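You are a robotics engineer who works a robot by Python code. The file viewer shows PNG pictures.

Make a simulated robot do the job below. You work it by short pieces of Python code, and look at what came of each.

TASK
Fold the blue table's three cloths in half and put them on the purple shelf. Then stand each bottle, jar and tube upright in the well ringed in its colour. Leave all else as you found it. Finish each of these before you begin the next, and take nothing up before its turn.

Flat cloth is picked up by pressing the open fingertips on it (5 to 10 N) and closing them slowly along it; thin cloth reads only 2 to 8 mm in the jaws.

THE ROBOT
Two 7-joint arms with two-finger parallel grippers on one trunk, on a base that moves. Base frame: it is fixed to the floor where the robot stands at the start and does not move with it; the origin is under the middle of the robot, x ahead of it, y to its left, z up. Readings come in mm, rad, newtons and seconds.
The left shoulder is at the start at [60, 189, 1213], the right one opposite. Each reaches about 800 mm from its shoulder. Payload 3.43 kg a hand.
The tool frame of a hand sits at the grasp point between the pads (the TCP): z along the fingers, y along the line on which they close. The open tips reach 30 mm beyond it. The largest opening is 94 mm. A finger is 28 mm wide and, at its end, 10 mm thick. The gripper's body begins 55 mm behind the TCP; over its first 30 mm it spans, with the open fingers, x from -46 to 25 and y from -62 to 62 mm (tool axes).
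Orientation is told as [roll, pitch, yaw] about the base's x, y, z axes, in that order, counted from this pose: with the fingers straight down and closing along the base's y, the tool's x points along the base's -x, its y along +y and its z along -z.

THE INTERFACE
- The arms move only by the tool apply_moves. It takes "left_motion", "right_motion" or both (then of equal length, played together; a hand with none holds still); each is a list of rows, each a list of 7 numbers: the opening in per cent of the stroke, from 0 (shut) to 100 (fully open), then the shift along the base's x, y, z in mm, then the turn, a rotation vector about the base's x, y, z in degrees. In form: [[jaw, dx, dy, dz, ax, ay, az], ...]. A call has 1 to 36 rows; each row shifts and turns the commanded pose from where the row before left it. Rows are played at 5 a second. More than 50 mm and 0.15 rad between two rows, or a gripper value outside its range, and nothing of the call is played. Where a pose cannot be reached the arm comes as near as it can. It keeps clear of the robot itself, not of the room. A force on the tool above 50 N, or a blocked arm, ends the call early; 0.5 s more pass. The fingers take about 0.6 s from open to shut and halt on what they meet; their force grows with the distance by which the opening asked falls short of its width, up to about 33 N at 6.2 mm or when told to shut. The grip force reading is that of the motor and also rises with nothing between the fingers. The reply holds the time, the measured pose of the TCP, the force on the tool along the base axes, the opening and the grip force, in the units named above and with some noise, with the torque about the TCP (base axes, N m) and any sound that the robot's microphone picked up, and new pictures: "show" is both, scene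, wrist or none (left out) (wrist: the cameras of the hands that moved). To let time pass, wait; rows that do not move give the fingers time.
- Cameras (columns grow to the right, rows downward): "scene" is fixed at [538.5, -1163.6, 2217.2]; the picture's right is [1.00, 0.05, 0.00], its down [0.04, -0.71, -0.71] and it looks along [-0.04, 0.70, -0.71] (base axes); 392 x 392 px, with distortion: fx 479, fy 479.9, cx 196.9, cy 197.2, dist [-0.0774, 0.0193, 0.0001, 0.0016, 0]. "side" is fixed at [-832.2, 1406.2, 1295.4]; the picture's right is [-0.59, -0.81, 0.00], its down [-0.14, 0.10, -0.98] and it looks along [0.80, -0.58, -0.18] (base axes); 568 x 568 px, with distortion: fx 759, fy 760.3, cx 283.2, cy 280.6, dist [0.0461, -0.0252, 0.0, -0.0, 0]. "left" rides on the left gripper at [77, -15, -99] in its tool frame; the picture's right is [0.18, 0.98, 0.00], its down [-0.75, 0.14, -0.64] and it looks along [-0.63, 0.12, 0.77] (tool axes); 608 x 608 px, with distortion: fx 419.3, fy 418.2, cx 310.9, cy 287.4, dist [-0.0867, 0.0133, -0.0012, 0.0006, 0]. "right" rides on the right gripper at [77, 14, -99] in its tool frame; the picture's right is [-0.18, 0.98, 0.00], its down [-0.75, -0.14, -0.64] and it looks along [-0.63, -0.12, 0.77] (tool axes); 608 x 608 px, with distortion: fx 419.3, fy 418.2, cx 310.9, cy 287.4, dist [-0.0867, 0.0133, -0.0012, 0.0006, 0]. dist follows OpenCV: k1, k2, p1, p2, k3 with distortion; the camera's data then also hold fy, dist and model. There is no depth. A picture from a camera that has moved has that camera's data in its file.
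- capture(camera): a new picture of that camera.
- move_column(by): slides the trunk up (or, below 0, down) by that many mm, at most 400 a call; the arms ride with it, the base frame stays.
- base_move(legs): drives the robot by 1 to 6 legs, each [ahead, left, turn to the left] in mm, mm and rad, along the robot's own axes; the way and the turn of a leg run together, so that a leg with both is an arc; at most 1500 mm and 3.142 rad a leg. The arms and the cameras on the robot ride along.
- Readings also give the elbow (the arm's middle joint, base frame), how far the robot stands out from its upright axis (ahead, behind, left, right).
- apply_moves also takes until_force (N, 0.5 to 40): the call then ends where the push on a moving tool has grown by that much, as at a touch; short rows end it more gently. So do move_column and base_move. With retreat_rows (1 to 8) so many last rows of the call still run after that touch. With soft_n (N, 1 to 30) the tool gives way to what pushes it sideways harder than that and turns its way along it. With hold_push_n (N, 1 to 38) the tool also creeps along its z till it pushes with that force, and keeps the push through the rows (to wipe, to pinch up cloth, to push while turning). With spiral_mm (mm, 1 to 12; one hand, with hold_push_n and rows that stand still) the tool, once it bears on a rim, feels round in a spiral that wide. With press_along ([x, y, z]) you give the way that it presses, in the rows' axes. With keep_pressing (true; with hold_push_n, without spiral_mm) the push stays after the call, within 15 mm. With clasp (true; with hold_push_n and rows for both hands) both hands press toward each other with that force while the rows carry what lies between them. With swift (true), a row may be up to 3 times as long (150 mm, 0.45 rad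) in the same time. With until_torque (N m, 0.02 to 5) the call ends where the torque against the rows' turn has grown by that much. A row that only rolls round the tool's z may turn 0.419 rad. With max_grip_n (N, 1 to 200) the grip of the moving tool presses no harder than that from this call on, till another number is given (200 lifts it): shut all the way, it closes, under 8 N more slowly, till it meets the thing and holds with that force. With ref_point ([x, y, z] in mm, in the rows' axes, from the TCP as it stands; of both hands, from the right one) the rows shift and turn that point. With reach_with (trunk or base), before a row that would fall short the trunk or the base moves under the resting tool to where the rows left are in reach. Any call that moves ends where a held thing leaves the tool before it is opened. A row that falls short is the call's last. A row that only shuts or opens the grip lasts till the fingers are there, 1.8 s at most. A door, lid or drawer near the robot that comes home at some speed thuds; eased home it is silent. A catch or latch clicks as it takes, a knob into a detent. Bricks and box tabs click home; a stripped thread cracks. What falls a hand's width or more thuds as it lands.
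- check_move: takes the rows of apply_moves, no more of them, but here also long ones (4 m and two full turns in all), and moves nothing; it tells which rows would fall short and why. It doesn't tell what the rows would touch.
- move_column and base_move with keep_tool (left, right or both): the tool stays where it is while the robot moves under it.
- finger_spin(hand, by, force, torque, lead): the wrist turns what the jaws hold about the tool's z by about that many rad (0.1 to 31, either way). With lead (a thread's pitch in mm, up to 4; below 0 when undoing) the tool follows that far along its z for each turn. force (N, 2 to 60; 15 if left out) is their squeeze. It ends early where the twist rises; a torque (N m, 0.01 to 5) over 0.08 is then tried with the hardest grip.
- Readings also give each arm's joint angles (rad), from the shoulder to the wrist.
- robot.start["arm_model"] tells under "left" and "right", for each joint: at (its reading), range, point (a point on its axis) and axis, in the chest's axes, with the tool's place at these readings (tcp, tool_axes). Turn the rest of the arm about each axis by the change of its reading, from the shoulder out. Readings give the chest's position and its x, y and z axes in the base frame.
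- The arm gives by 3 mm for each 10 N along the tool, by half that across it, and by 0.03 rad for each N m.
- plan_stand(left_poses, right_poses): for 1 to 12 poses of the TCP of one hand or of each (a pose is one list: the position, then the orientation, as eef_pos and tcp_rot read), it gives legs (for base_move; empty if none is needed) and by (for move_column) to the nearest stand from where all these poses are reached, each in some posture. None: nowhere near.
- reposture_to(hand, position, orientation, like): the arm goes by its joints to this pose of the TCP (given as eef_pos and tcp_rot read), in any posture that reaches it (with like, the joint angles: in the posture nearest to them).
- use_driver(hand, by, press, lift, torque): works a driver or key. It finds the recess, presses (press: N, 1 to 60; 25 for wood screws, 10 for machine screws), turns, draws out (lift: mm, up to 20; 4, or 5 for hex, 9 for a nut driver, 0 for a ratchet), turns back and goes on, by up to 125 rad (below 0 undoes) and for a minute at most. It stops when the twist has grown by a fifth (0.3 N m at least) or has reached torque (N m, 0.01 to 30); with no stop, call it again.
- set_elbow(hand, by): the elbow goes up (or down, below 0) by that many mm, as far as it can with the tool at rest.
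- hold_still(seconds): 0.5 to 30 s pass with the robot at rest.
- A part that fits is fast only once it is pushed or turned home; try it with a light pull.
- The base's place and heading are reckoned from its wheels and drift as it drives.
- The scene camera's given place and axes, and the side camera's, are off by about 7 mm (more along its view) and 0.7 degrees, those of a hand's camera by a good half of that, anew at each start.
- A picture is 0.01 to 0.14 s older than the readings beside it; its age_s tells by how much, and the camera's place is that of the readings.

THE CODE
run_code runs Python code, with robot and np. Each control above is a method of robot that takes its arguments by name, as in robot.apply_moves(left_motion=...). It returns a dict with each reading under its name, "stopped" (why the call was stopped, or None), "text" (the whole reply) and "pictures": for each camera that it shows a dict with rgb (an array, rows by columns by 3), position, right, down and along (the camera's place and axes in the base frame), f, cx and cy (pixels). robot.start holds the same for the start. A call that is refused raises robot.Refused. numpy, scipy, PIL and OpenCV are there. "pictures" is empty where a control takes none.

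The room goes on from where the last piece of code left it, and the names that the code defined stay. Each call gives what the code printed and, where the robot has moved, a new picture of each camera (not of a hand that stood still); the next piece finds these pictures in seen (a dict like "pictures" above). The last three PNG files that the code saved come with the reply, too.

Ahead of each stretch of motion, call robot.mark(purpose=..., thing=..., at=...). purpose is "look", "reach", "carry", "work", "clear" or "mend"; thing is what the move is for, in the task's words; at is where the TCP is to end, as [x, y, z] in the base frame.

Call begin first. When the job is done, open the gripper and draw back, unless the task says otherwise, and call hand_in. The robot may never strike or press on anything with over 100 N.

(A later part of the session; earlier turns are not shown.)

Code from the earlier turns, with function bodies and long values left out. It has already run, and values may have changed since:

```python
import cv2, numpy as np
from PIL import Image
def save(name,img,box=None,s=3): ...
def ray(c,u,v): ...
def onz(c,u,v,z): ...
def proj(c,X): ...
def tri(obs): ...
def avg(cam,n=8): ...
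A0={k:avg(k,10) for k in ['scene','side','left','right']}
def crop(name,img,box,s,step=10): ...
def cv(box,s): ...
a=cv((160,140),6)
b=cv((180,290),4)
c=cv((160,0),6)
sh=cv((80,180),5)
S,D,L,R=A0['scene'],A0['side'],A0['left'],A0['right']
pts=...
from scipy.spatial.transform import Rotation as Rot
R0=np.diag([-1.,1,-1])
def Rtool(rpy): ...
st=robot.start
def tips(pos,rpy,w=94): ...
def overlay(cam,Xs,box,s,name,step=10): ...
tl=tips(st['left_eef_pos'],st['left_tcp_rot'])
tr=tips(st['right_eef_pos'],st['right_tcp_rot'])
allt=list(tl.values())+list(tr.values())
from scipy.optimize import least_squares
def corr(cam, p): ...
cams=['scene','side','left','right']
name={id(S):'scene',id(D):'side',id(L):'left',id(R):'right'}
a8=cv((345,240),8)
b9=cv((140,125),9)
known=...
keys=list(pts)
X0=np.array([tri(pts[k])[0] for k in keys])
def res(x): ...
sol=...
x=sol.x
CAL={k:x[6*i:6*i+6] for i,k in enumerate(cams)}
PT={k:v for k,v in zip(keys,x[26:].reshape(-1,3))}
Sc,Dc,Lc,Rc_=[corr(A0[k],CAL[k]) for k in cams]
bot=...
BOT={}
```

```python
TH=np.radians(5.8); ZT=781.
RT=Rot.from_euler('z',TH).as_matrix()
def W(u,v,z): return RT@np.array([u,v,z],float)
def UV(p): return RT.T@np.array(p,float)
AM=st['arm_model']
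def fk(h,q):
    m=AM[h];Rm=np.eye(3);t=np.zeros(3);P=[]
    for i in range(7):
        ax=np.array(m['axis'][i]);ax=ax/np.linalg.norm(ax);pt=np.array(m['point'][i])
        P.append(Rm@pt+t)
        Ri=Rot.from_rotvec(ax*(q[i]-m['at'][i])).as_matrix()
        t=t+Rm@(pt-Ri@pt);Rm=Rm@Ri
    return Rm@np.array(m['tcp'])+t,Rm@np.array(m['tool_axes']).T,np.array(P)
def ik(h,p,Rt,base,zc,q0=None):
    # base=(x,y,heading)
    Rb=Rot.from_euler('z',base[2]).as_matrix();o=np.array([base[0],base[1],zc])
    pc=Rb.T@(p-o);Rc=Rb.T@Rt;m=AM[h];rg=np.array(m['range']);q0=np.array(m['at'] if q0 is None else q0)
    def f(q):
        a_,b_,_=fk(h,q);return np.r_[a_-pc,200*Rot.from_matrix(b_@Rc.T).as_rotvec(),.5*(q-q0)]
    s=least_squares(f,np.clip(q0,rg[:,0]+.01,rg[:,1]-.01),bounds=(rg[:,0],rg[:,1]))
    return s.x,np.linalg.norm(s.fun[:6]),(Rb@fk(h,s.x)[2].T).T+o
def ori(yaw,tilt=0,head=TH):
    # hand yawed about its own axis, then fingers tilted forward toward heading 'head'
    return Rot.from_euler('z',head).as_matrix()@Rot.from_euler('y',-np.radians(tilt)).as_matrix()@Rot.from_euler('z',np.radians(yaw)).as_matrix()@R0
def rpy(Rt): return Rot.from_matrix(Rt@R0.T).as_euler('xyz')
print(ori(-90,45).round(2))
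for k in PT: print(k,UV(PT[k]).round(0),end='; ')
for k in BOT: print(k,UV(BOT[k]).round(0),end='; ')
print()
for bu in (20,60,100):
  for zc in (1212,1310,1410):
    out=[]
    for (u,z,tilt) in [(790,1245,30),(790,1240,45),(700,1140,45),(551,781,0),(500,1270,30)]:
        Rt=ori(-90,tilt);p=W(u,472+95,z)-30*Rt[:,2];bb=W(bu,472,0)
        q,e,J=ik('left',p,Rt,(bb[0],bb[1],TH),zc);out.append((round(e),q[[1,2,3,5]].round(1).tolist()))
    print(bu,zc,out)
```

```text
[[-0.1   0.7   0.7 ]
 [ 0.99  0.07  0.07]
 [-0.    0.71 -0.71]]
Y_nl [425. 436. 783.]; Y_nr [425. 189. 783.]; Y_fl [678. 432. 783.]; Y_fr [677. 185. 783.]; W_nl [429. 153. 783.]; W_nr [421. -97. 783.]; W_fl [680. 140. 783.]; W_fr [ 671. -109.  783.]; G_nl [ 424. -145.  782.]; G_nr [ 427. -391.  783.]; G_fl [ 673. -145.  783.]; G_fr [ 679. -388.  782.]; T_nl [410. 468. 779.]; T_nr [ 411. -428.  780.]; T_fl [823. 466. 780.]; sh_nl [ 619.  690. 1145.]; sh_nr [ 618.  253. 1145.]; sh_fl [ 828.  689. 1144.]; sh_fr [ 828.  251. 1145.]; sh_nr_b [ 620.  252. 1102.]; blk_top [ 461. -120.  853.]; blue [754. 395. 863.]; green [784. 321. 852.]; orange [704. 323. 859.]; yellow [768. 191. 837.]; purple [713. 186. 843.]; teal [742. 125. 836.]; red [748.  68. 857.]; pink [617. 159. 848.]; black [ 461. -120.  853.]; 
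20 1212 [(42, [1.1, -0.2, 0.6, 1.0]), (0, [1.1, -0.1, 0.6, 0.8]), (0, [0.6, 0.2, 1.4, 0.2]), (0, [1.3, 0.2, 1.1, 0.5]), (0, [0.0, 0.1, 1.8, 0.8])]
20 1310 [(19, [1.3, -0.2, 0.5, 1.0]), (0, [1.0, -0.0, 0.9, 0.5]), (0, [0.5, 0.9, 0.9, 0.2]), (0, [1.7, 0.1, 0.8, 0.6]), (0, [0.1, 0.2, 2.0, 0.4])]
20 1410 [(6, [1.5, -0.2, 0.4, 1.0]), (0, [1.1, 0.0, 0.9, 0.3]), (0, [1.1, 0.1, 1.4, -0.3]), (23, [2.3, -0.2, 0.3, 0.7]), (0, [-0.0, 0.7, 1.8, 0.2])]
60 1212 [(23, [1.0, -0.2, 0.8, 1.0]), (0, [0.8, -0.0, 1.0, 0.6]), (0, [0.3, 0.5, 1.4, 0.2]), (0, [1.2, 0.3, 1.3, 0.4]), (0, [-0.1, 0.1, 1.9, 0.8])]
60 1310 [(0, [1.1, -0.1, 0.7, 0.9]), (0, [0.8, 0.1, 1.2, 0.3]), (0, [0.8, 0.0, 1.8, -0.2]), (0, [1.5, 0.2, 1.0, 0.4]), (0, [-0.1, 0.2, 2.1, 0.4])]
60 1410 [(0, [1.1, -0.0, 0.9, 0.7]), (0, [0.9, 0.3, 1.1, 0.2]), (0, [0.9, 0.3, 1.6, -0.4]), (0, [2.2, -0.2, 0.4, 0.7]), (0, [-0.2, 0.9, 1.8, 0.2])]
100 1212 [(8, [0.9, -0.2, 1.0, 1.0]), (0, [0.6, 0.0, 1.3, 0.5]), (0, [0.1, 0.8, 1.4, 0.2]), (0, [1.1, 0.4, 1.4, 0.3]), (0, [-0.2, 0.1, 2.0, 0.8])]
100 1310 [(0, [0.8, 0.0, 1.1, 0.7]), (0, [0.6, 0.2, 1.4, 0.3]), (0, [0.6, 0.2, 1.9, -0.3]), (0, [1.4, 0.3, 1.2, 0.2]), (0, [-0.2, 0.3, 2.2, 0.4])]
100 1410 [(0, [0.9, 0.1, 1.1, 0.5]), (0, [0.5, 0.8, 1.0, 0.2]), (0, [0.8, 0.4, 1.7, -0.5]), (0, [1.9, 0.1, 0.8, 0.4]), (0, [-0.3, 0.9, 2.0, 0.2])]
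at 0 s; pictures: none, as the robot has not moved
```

```python
def rect(cam,z,u0,u1,v0,v1,s=1.,grid=50):
    # top view: up = +u (away from robot), left = +v
    vs=v1-np.arange(int((v1-v0)*s))/s; us=u1-np.arange(int((u1-u0)*s))/s
    V,U=np.meshgrid(vs,us);X=np.stack([U.ravel(),V.ravel(),np.full(U.size,z)],1)@RT.T
    p=proj(cam,X).reshape(U.shape+(2,)).astype(np.float32)
    im=cv2.remap(cam['rgb'],p[...,0],p[...,1],cv2.INTER_CUBIC)
    if grid:
        g=im.copy()
        for u in np.arange(np.ceil(u0/grid)*grid,u1,grid):
            y=int((u1-u)*s);cv2.line(g,(0,y),(im.shape[1],y),(255,0,0),1);cv2.putText(im,str(int(u)),(2,y-2),0,.4,(255,0,0),1);cv2.putText(g,str(int(u)),(2,y-2),0,.4,(255,0,0),1)
        for v in np.arange(np.ceil(v0/grid)*grid,v1,grid):
            x=int((v1-v)*s);cv2.line(g,(x,0),(x,im.shape[0]),(255,0,0),1);cv2.putText(im,str(int(v)),(x+2,12),0,.4,(255,0,0),1);cv2.putText(g,str(int(v)),(x+2,12),0,.4,(255,0,0),1)
        im=cv2.addWeighted(im,.7,g,.3,0)
    return im
Image.fromarray(rect(Sc,782.5,390,850,-450,490,1.5)).save('a.png')
Image.fromarray(rect(Dc,782.5,390,850,-450,490,1.5)).save('b.png')
im=rect(Sc,782.5,390,720,-450,490,1,0).astype(float)
def edges(v):
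    col=im[:,490-v-6:490-v+7].mean(1);ref=col[720-550-30:720-550+30].mean(0);out=[]
    for lo,hi,ub in((413,450,415),(650,705,702)):
        bg=col[720-ub];t=((col-bg)@(ref-bg))/((ref-bg)@(ref-bg))
        us=np.arange(lo,hi);tt=t[720-us]
        i=np.where((tt[:-1]-.5)*(tt[1:]-.5)<=0)[0]
        out.append([round(us[j]+(.5-tt[j])/(tt[j+1]-tt[j]),1) for j in i])
    return out
for v in (425,405,360,310,260,215,195, 135,117,70,22,-30,-73,-90,-155,-172,-220,-267,-320,-362,-380): print(v,edges(v))
```

```text
425 [[np.float64(425.5)], [np.float64(676.4)]]
405 [[np.float64(429.2)], [np.float64(675.4)]]
360 [[np.float64(431.8)], [np.float64(675.4)]]
310 [[np.float64(430.1)], [np.float64(682.9)]]
260 [[np.float64(432.1)], [np.float64(677.5)]]
215 [[np.float64(427.6)], [np.float64(674.5)]]
195 [[np.float64(426.6)], [np.float64(675.9)]]
135 [[np.float64(431.4)], [np.float64(679.8)]]
117 [[np.float64(434.3)], [np.float64(679.5)]]
70 [[np.float64(433.5)], [np.float64(681.5)]]
22 [[np.float64(430.4)], [np.float64(684.1)]]
-30 [[np.float64(429.8)], [np.float64(677.6)]]
-73 [[np.float64(424.0)], [np.float64(672.2)]]
-90 [[np.float64(421.9)], [np.float64(672.0)]]
-155 [[np.float64(425.3)], [np.float64(673.1)]]
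-172 [[np.float64(428.4)], [np.float64(672.9)]]
-220 [[np.float64(431.7)], [np.float64(678.1)]]
-267 [[np.float64(431.1)], [np.float64(681.8)]]
-320 [[np.float64(433.3)], [np.float64(678.2)]]
-362 [[np.float64(430.9)], [np.float64(675.4)]]
-380 [[np.float64(428.0)], [np.float64(676.1)]]
at 0 s; pictures: a.png, b.png
```

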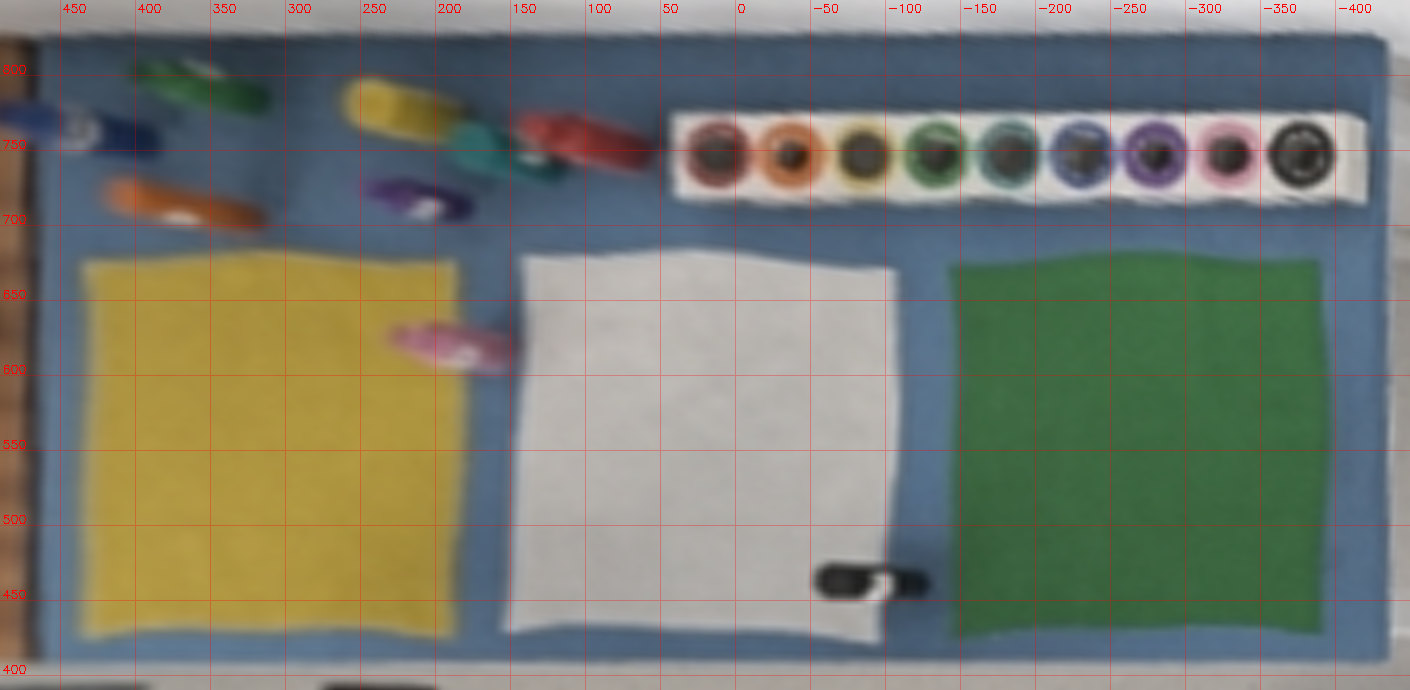

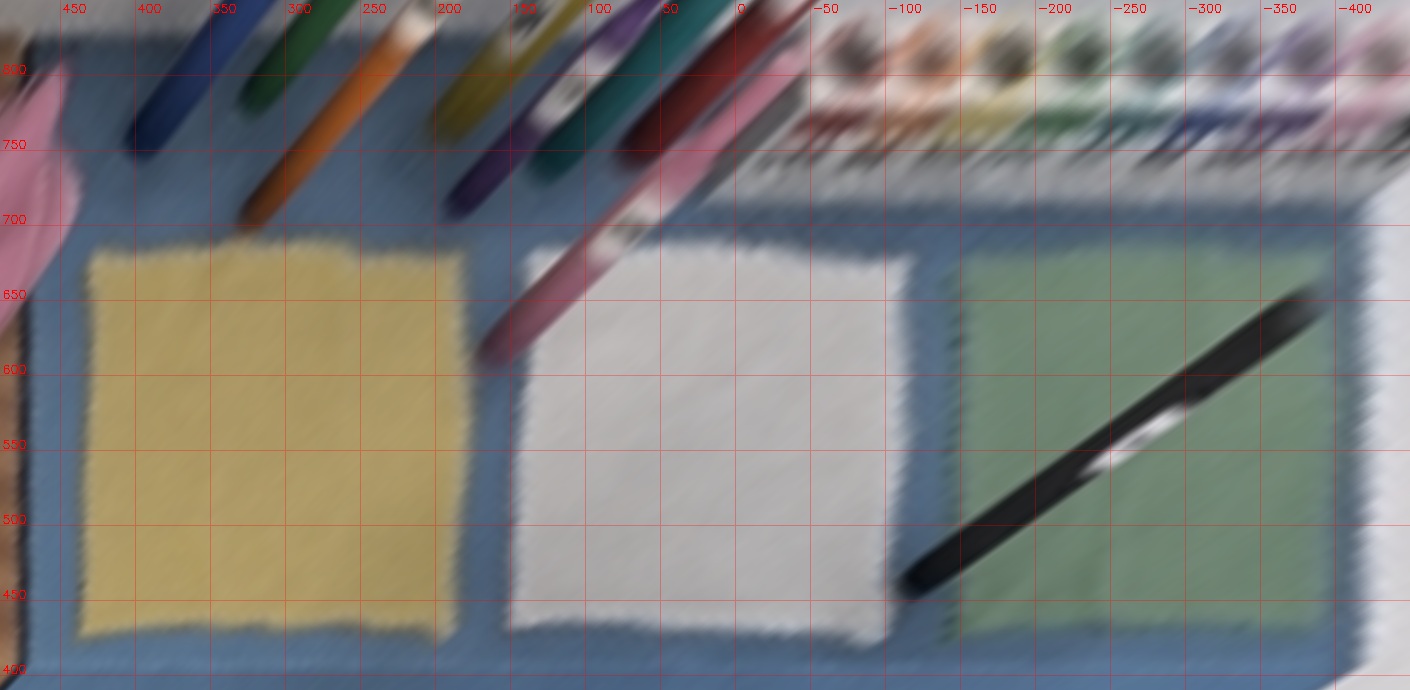

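```python
from scipy.interpolate import PchipInterpolator
last=dict(st)
def upd(r):
    global last
    last=r; return r
def pose(h): return np.array(last[h+'_eef_pos'],float),Rtool(last[h+'_tcp_rot'])
JAW={'left':100.,'right':100.}
def show(r=None):
    r=r or last
    print('stopped',r['stopped'],'t',r['time'],'base',r['robot x, y, heading'],'chest',r['chest position'][2])
    for h in('left','right'):
        print(h,'uv',UV(r[h+'_eef_pos']).round(1),'rot',np.degrees(r[h+'_tcp_rot']).round(1),'F',r[h+'_contact_force'],'w',r[h+'_gripper_width'],'g',r[h+'_grasp_force'],'q',np.round(r[h+'_joint angles'],2).tolist())
    ex=[l for l in r['text'].split('\n') if not l.startswith(('left_','right_','time','trunk','robot x','stands','chest'))]
    print(ex)
def plan(wps,step=42,rstep=.13,n=None,ease=True,start=None):
    # wps: {hand:[(pos,R,jaw),...]} same count for each hand; smooth path through them
    hs=list(wps);data={}
    for h in hs:
        p0,Rs=start[h][:2] if start else pose(h)
        j0=start[h][2] if start else JAW[h]
        Ps=[p0];Rv=[np.zeros(3)];J=[j0]
        for p,Rt,j in wps[h]:
            Ps.append(Ps[-1] if p is None else np.array(p,float));Rv.append(Rv[-1] if Rt is None else Rot.from_matrix(Rt@Rs.T).as_rotvec());J.append(J[-1] if j is None else j)
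        data[h]=(np.array(Ps),np.array(Rv),np.array(J,float),Rs)
    seg=np.max([np.maximum(np.linalg.norm(np.diff(d[0],axis=0),axis=1)/step,np.linalg.norm(np.diff(d[1],axis=0),axis=1)/rstep) for d in data.values()],0)
    t=np.r_[0,np.cumsum(np.maximum(seg,.3))]
    N=n or max(2,int(np.ceil(t[-1]))+(2 if ease else 0))
    while True:
        w=np.ones(N)
        if ease and N>3: w[0]=.45;w[-1]=.3;w[-2]=.7
        s=np.r_[0,np.cumsum(w)]/w.sum()*t[-1];out={};ok=True
        for h in hs:
            Ps,Rv,J,Rs=data[h]
            p=PchipInterpolator(t,Ps)(s);rv=Rot.from_rotvec(PchipInterpolator(t,Rv)(s));j=np.clip(np.interp(s,t,J),0,100)
            dp=np.diff(p,axis=0);dr=(rv[1:]*rv[:-1].inv()).as_rotvec()
            if np.linalg.norm(dp,axis=1).max()>49 or np.linalg.norm(dr,axis=1).max()>.147: ok=False
            out[h+'_motion']=np.c_[j[1:],dp,np.degrees(dr)].tolist()
        if ok: return out
        N+=1
def play(m,show_='none',**kw):
    n=len(next(iter(m.values())))
    for i in range(0,n,36):
        mm={k:v[i:i+36] for k,v in m.items()}
        r=upd(robot.apply_moves(**mm,**({} if show_=='none' else {'show':show_}),**kw))
        for k,v in mm.items(): JAW[k[:-7]]=v[-1][0]
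        if r['stopped']: break
    return r
def chk(m):
    r=robot.check_move(**{k:v[:36] for k,v in m.items()}); print(len(next(iter(m.values()))),'rows:',r['text'][:600])
HL=TH-np.radians(2.5)
RL,RR=ori(-90,0,HL),ori(90,0,HL)
pl,pr=W(557,113,ZT+30+14),W(548,-77,ZT+30+14)
up=np.array([0,0,1.])
m=plan({'left':[(pl+[-12,8,85],ori(-80,0,HL),66),(pl,RL,66)],'right':[(pr+[-12,5,85],ori(80,0,HL),66),(pr,RR,66)]})
chk(m)
```

```text
17 rows: every row is in reach
at 0 s; pictures: scene, side
```

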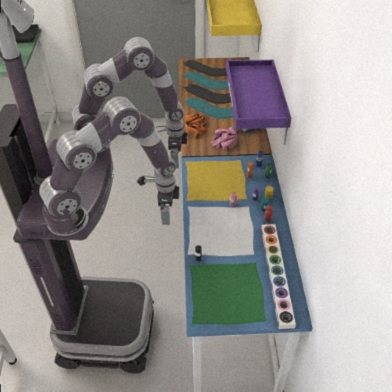

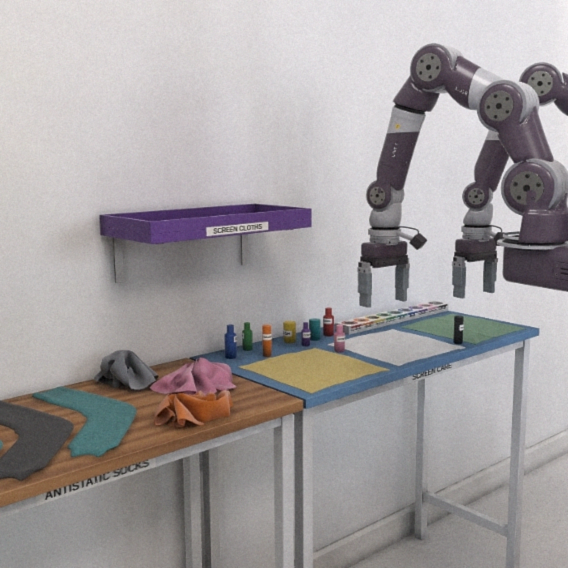

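```python
robot.mark(purpose='reach',thing='white cloth',at=pl.tolist())
r=play(m);show()
```

```text
stopped None t 3.9 base [2.8, 0.9, 0.001] chest 1212.3
left uv [556.5 111.9 825.2] rot [ -0.1   0.  -86.6] F [-2.0, -0.9, 1.0] w 61.0 g 0.0 q [-0.04, 1.22, 0.27, 1.1, 0.0, 0.55, -1.47]
right uv [548.2 -78.  824.6] rot [ 0.1  0.1 93.4] F [-1.3, 1.4, 1.0] w 61.0 g 0.1 q [-0.33, 1.38, 0.17, 0.89, -0.0, 0.71, -1.3]
["left joints allow a turn about the tool's z of: [1.396, -4.363]", "right joints allow a turn about the tool's z of: [4.189, -1.571]"]
at 4 s; pictures: scene, right, left, side
```

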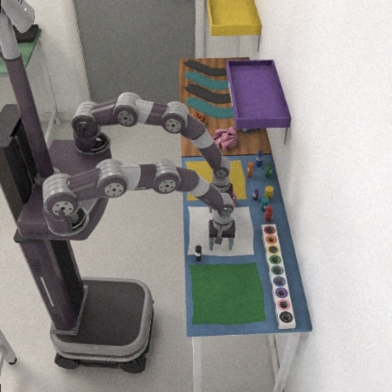

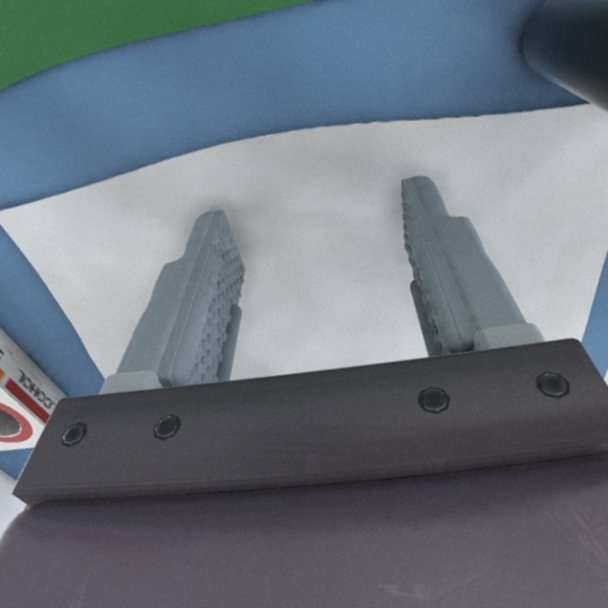

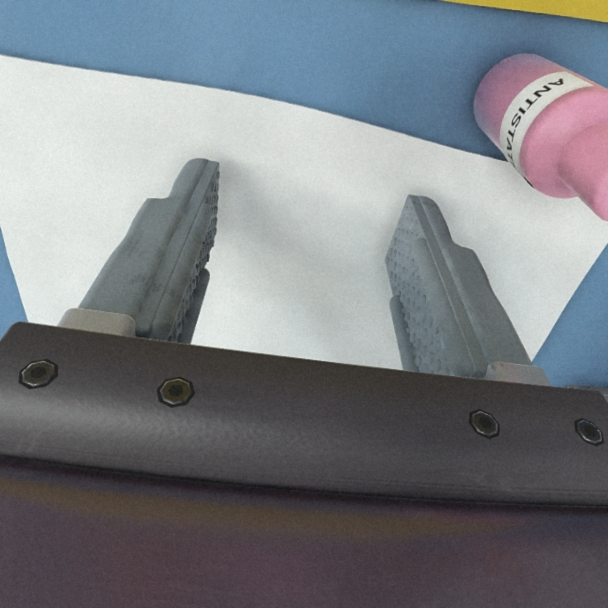

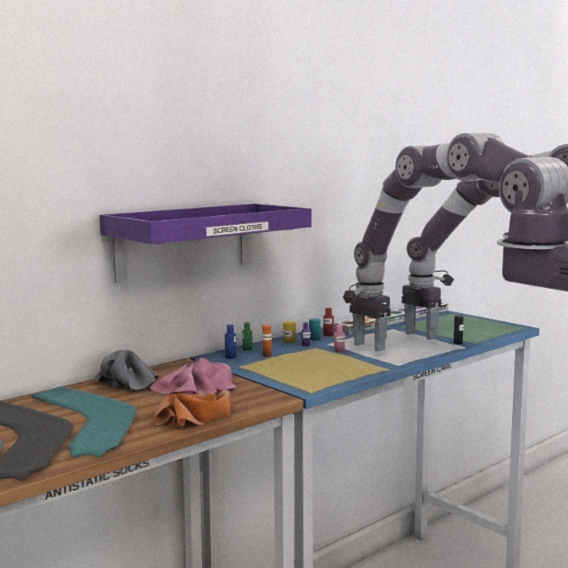

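```python
def cam(k,n=1):
    return corr(avg(k,n),CAL[k])
def both(z,u0,u1,v0,v1,s=2,name='a.png',grid=25):
    ims=[rect(cam(h),z,u0,u1,v0,v1,s,grid) for h in('left','right')]
    Image.fromarray(np.hstack(ims)).save(name)
both(782.5,400,720,-150,200)
```

```text
at 4 s; pictures: a.png
```

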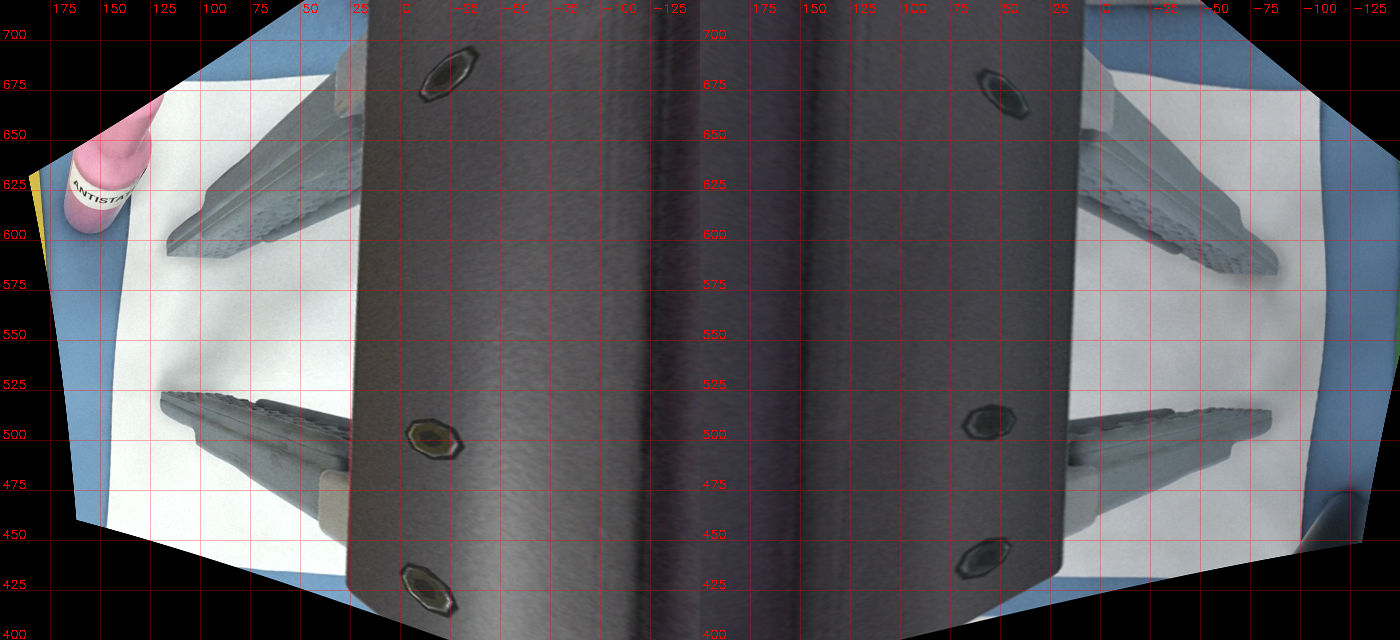

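```python
robot.mark(purpose='reach',thing='white cloth',at=W(557.5,112,ZT+30).tolist())
dl=W(1,0,-9);dr=W(3,0,-9)
m={'left_motion':[[66,*dl,0,0,0]]+[[66,0,0,0,0,0,0]]*5,'right_motion':[[66,*dr,0,0,0]]+[[66,0,0,0,0,0,0]]*5}
r=play(m,hold_push_n=7);show()
```

```text
stopped None t 5.3 base [2.7, 0.9, 0.001] chest 1212.3
left uv [557.9 111.8 813.1] rot [  0.2   0.  -86.6] F [-3.6, -1.0, 7.7] w 60.8 g 0.0 q [-0.04, 1.27, 0.26, 1.06, -0.0, 0.55, -1.47]
right uv [550.5 -77.7 815.2] rot [-0.2  0.1 93.3] F [-4.0, 0.5, 7.6] w 60.6 g 0.1 q [-0.33, 1.43, 0.15, 0.84, -0.0, 0.72, -1.3]
["left joints allow a turn about the tool's z of: [1.396, -4.363]", "right joints allow a turn about the tool's z of: [4.189, -1.571]"]
at 5 s; pictures: scene, right, left, side
```

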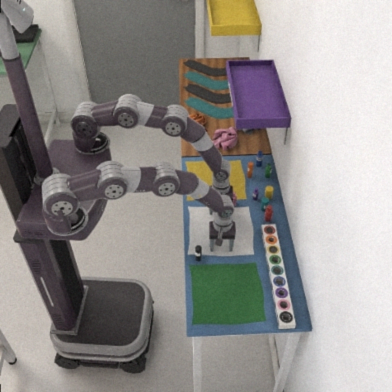

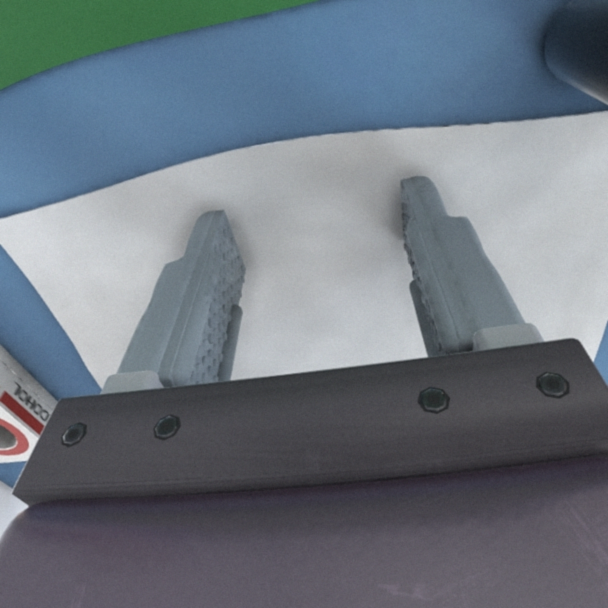

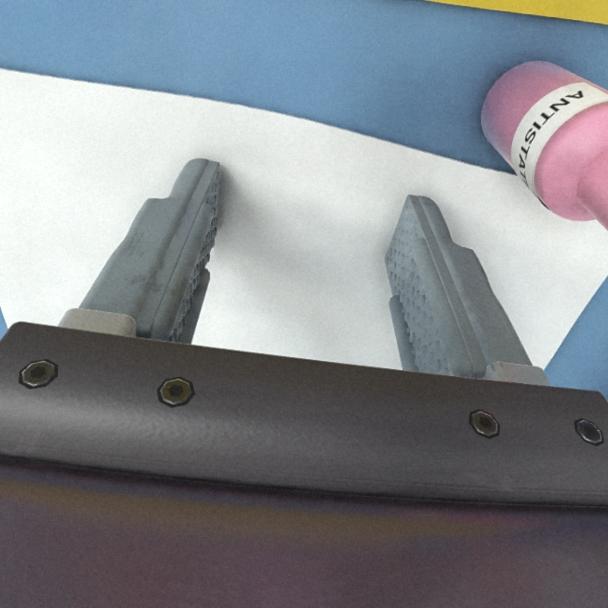

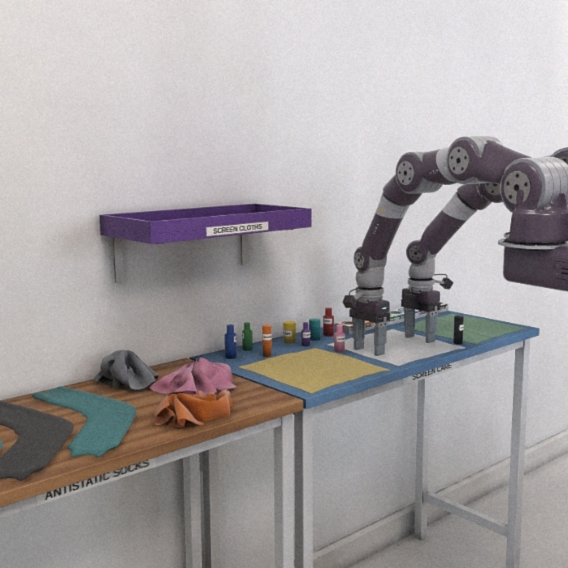

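```python
print(last['left_moment'],last['right_moment'])
robot.mark(purpose='work',thing='white cloth',at=pose('left')[0].tolist())
rows=[[j,0,0,0,0,0,0] for j in list(np.linspace(60,0,11))+[0]]
r=play({'left_motion':rows,'right_motion':rows},hold_push_n=7);show();print(last['left_moment'],last['right_moment'])
Image.fromarray(rect(cam('scene',4),782.5,390,750,-200,250,2)).save('a.png')
```

```text
[0.12, -0.4, 0.1] [-0.17, -0.28, 0.02]
stopped None t 14.1 base [2.8, 0.9, 0.001] chest 1212.6
left uv [559.2 111.7 813.1] rot [  0.    0.1 -86.7] F [-1.6, -1.4, 6.8] w 2.0 g 32.5 q [-0.04, 1.27, 0.26, 1.06, -0.0, 0.55, -1.46]
right uv [552.2 -77.4 815.1] rot [-0.1 -0.1 93.3] F [1.4, 2.3, 6.6] w 7.8 g 13.9 q [-0.33, 1.43, 0.15, 0.84, 0.0, 0.73, -1.3]
["left joints allow a turn about the tool's z of: [1.396, -4.363]", "right joints allow a turn about the tool's z of: [4.189, -1.571]"]
[0.1, -0.33, 0.11] [-0.13, -0.27, 0.04]
at 14 s; pictures: scene, right, left, side, a.png
```

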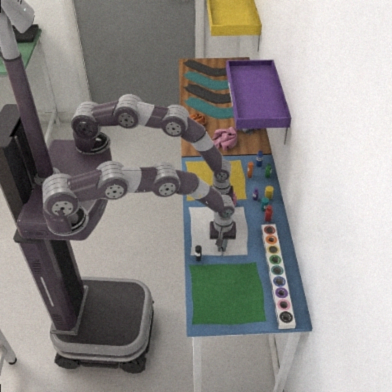

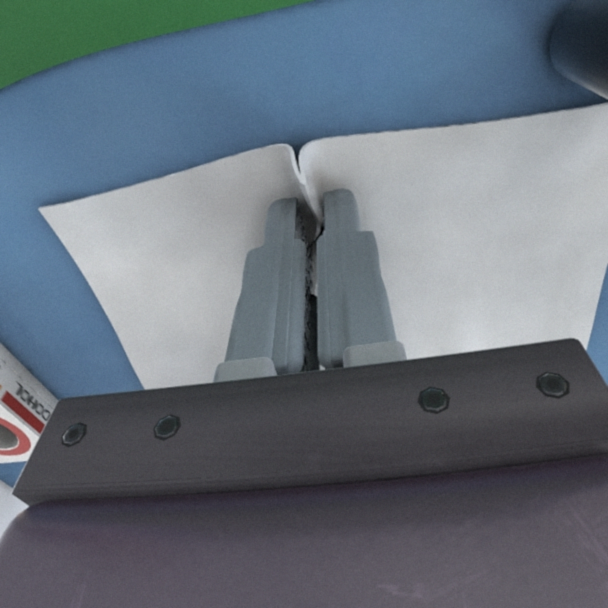

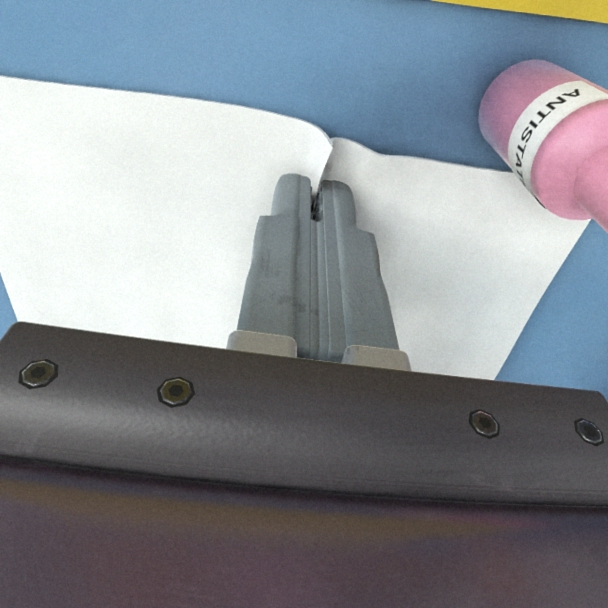

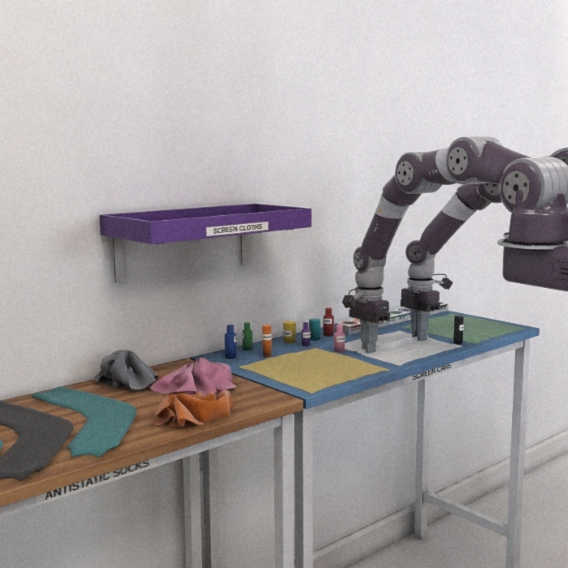

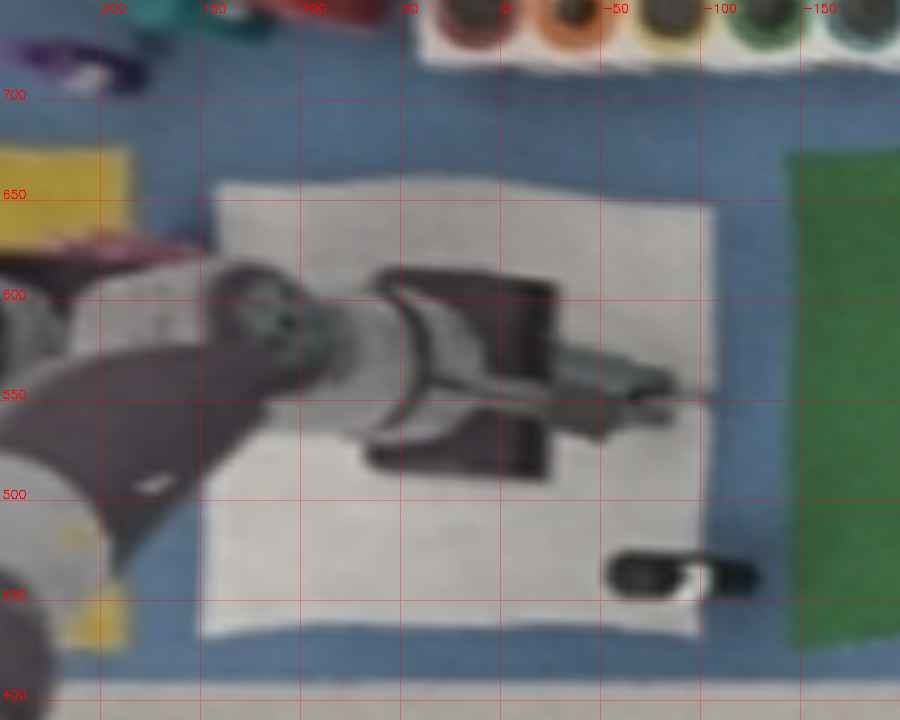

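```python
robot.mark(purpose='mend',thing='white cloth',at=W(548,112,819).tolist())
d=W(-5.5,0,0)
rows=[[20,0,0,3,0,0,0],[45,*(d+[0,0,4]),0,0,0],[66,*d,0,0,0],[66,0,0,0,0,0,0],[66,0,0,0,0,0,0]]
r=play({'left_motion':rows,'right_motion':rows});show();print(last['left_moment'],last['right_moment'])
Image.fromarray(rect(cam('scene',4),782.5,390,750,-200,250,2)).save('a.png')
both(782.5,400,720,-150,200,name='b.png')
```

```text
stopped None t 15.9 base [2.8, 0.9, 0.001] chest 1212.3
left uv [546.1 111.8 817.8] rot [  0.    0.  -86.7] F [-2.0, -0.6, 0.7] w 62.4 g 0.1 q [-0.05, 1.21, 0.3, 1.13, -0.0, 0.5, -1.46]
right uv [538.9 -78.  819.7] rot [ 0.2  0.  93.3] F [-1.4, 1.2, 0.8] w 61.6 g 0.2 q [-0.33, 1.35, 0.2, 0.93, 0.0, 0.67, -1.3]
["left joints allow a turn about the tool's z of: [1.396, -4.363]", "right joints allow a turn about the tool's z of: [4.189, -1.571]"]
[0.06, -0.3, 0.1] [-0.14, -0.18, 0.04]
at 16 s; pictures: scene, right, left, side, a.png, b.png
```

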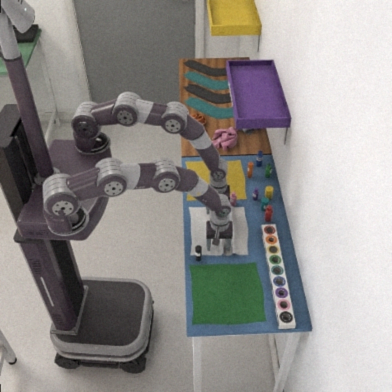

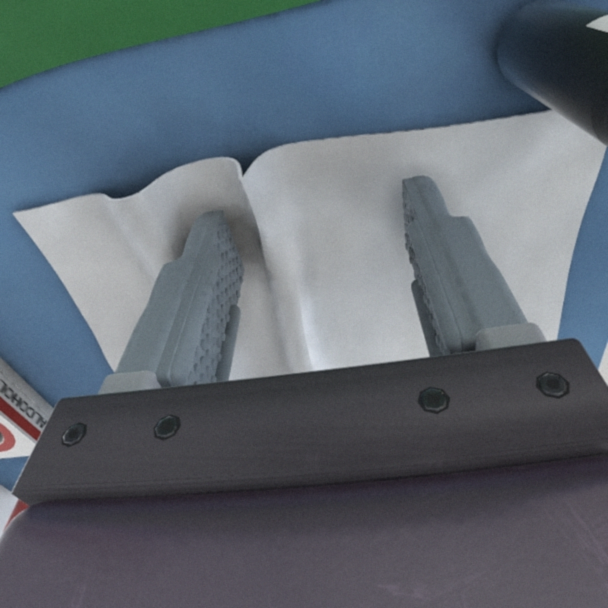

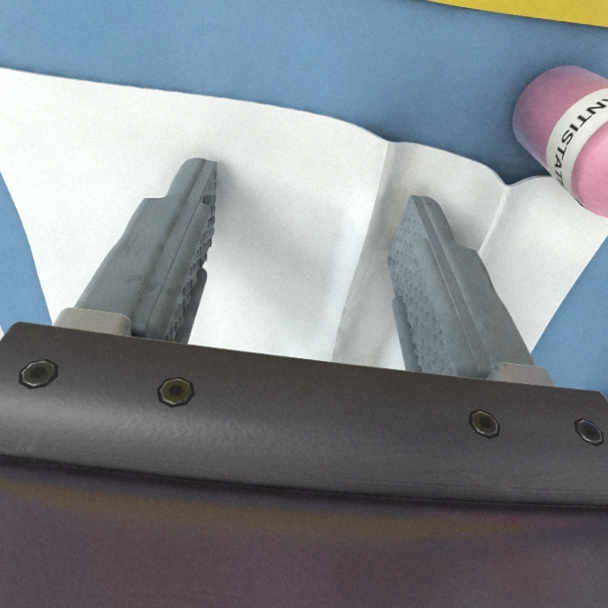

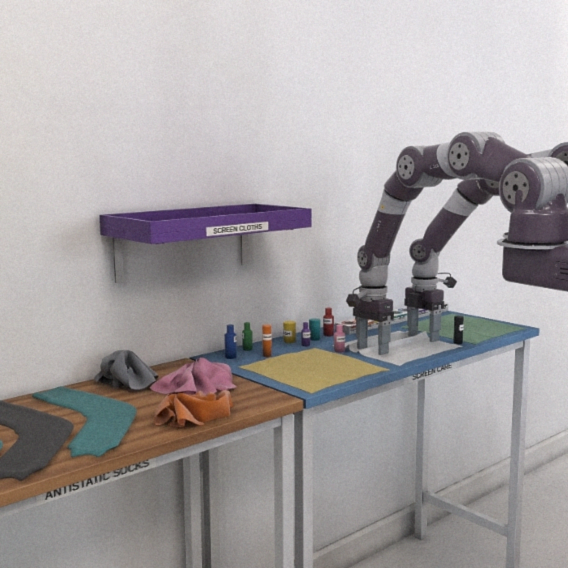

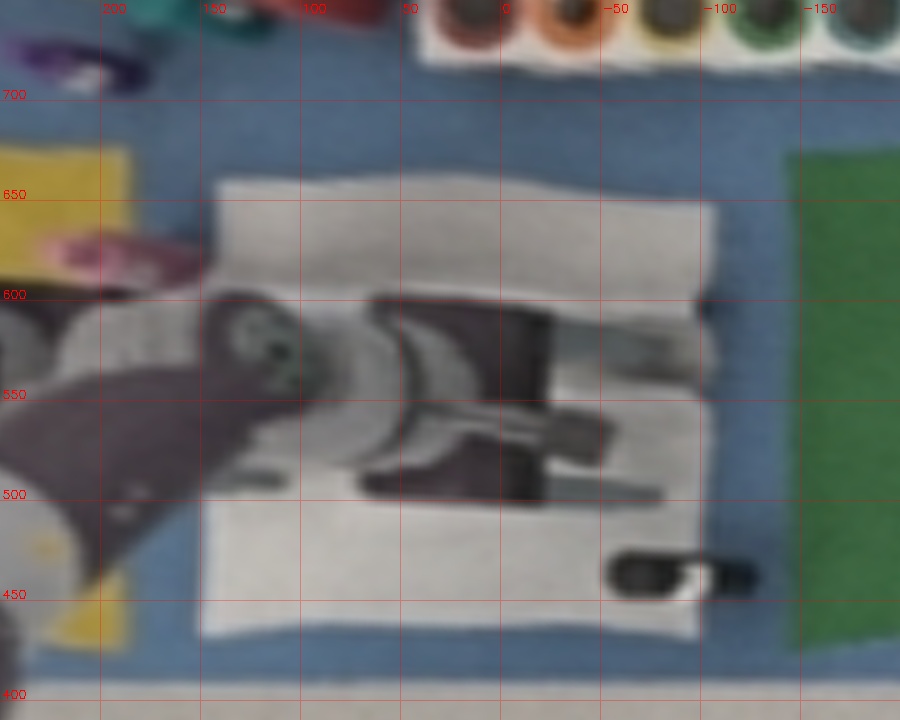

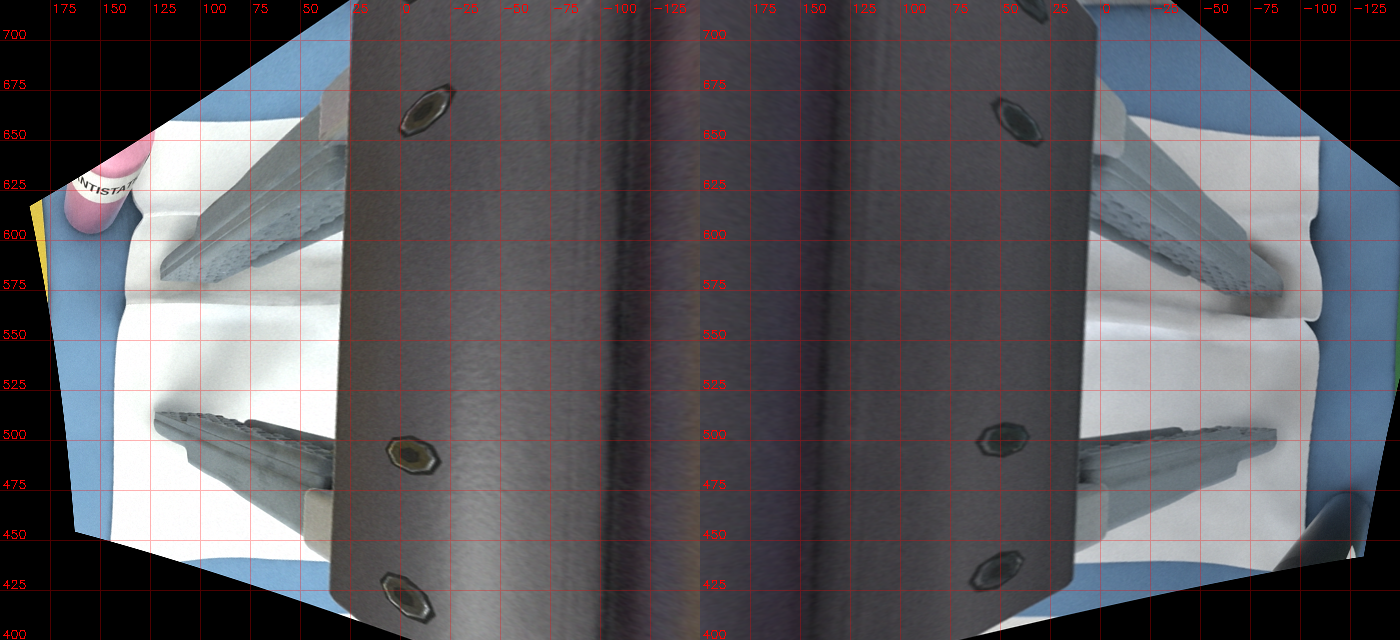

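```python
def bias(): return {h:(np.array(last[h+'_contact_force']),np.array(last[h+'_moment'])) for h in('left','right')}
def cop(B):
    out={}
    for h in B:
        F=RT.T@(np.array(last[h+'_contact_force'])-B[h][0]);M=RT.T@(np.array(last[h+'_moment'])-B[h][1])*1000
        out[h]=(round((-30*F[0]-M[1])/F[2],1),round((M[0]-30*F[1])/F[2],1),F.round(1))
    return out
B=bias()
robot.mark(purpose='mend',thing='white cloth',at=W(553,112,813).tolist())
tv=W(0,-.45,0)
z=[[66,0,0,0,0,0,0]]
m={'left_motion':[[66,*W(7,0,0),*tv],[66,0,0,-4,0,0,0]]+z*5,'right_motion':[[66,*W(8,0,0),*tv],[66,0,0,-4,0,0,0]]+z*5}
r=play(m,hold_push_n=9);show();print(cop(B))
```

```text
stopped None t 17.4 base [2.8, 0.9, 0.001] chest 1212.4
left uv [552.  111.9 812.8] rot [  0.4   0.1 -86.7] F [-3.6, -1.7, 8.5] w 62.2 g 0.1 q [-0.05, 1.25, 0.28, 1.09, -0.0, 0.52, -1.46]
right uv [546.9 -77.8 815.1] rot [-0.5  0.  93.3] F [-3.1, 2.2, 10.3] w 61.2 g 0.1 q [-0.33, 1.4, 0.17, 0.87, -0.0, 0.7, -1.3]
["left joints allow a turn about the tool's z of: [1.396, -4.363]", "right joints allow a turn about the tool's z of: [4.189, -1.571]"]
{'left': (np.float64(5.8), np.float64(8.8), array([-1.7, -0.9,  7.8])), 'right': (np.float64(10.2), np.float64(-5.3), array([-1.6,  1.2,  9.5]))}
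at 17 s; pictures: scene, right, left, side
```

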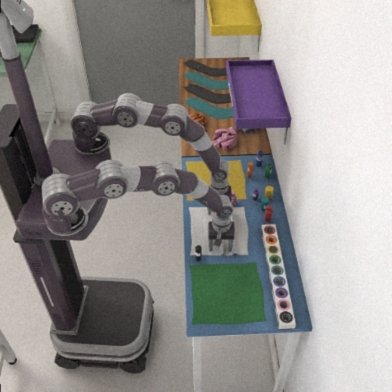

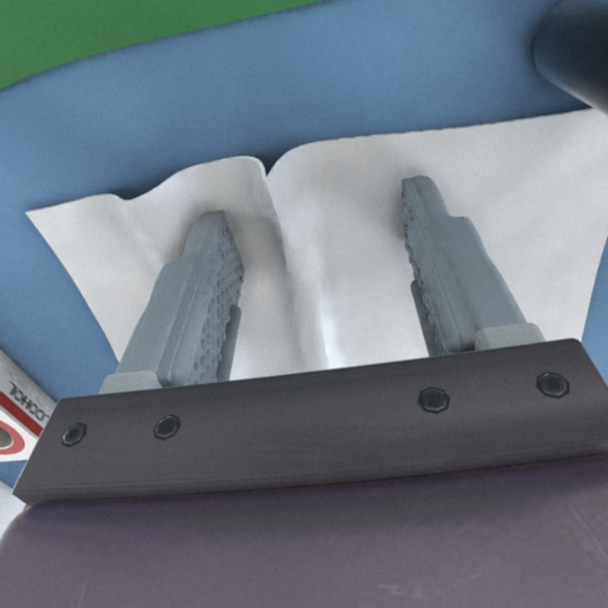

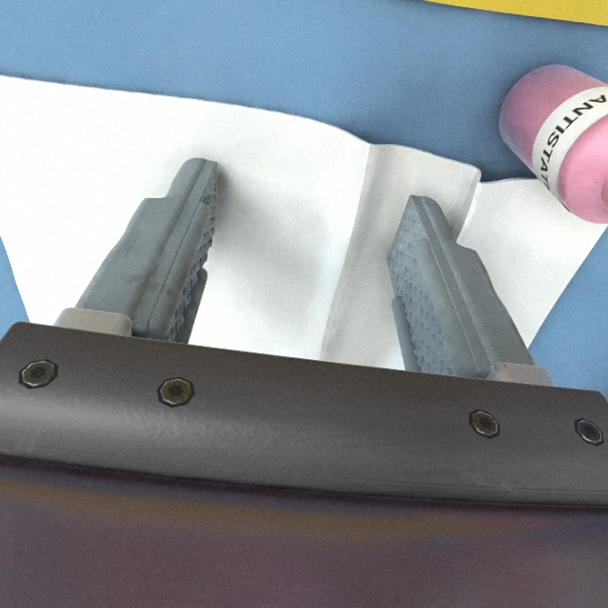

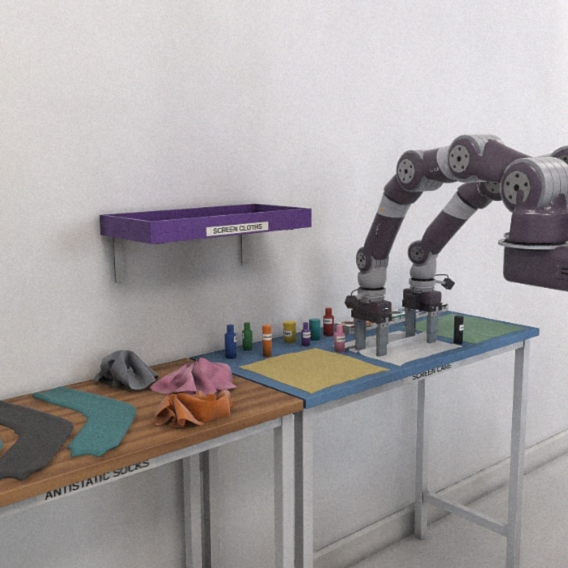

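```python
robot.mark(purpose='work',thing='white cloth',at=pose('left')[0].tolist())
rows=[[58,0,0,0,*W(0,-.15,0)],[50,0,0,0,0,0,0],[42,0,0,0,0,0,0],[34,0,0,0,0,0,0]]
r=play({'left_motion':rows,'right_motion':rows},hold_push_n=9);show();print(cop(B))
both(782.5,400,720,-150,200,name='b.png')
```

```text
stopped stopped in row 4 (left hand): the held thing left the tool; the commanded pose is now the measured one t 19.4 base [2.8, 0.9, 0.001] chest 1212.1
left uv [553.5 111.8 813.2] rot [  0.3   0.2 -86.7] F [-3.4, -1.1, 3.3] w 32.4 g 0.0 q [-0.05, 1.24, 0.28, 1.09, -0.01, 0.52, -1.46]
right uv [548.6 -77.5 815.2] rot [-0.5  0.1 93.1] F [-1.3, 1.2, 1.1] w 31.6 g 0.0 q [-0.33, 1.4, 0.17, 0.87, -0.01, 0.7, -1.29]
["left joints allow a turn about the tool's z of: [1.396, -4.363]", "right joints allow a turn about the tool's z of: [4.189, -1.571]", 'stopped in row 4 (left hand): the held thing left the tool; the commanded pose is now the measured one']
{'left': (np.float64(12.8), np.float64(4.5), array([-1.4, -0.4,  2.6])), 'right': (np.float64(-49.8), np.float64(-61.9), array([ 0.1, -0. ,  0.3]))}
at 19 s; pictures: scene, right, left, side, b.png
```

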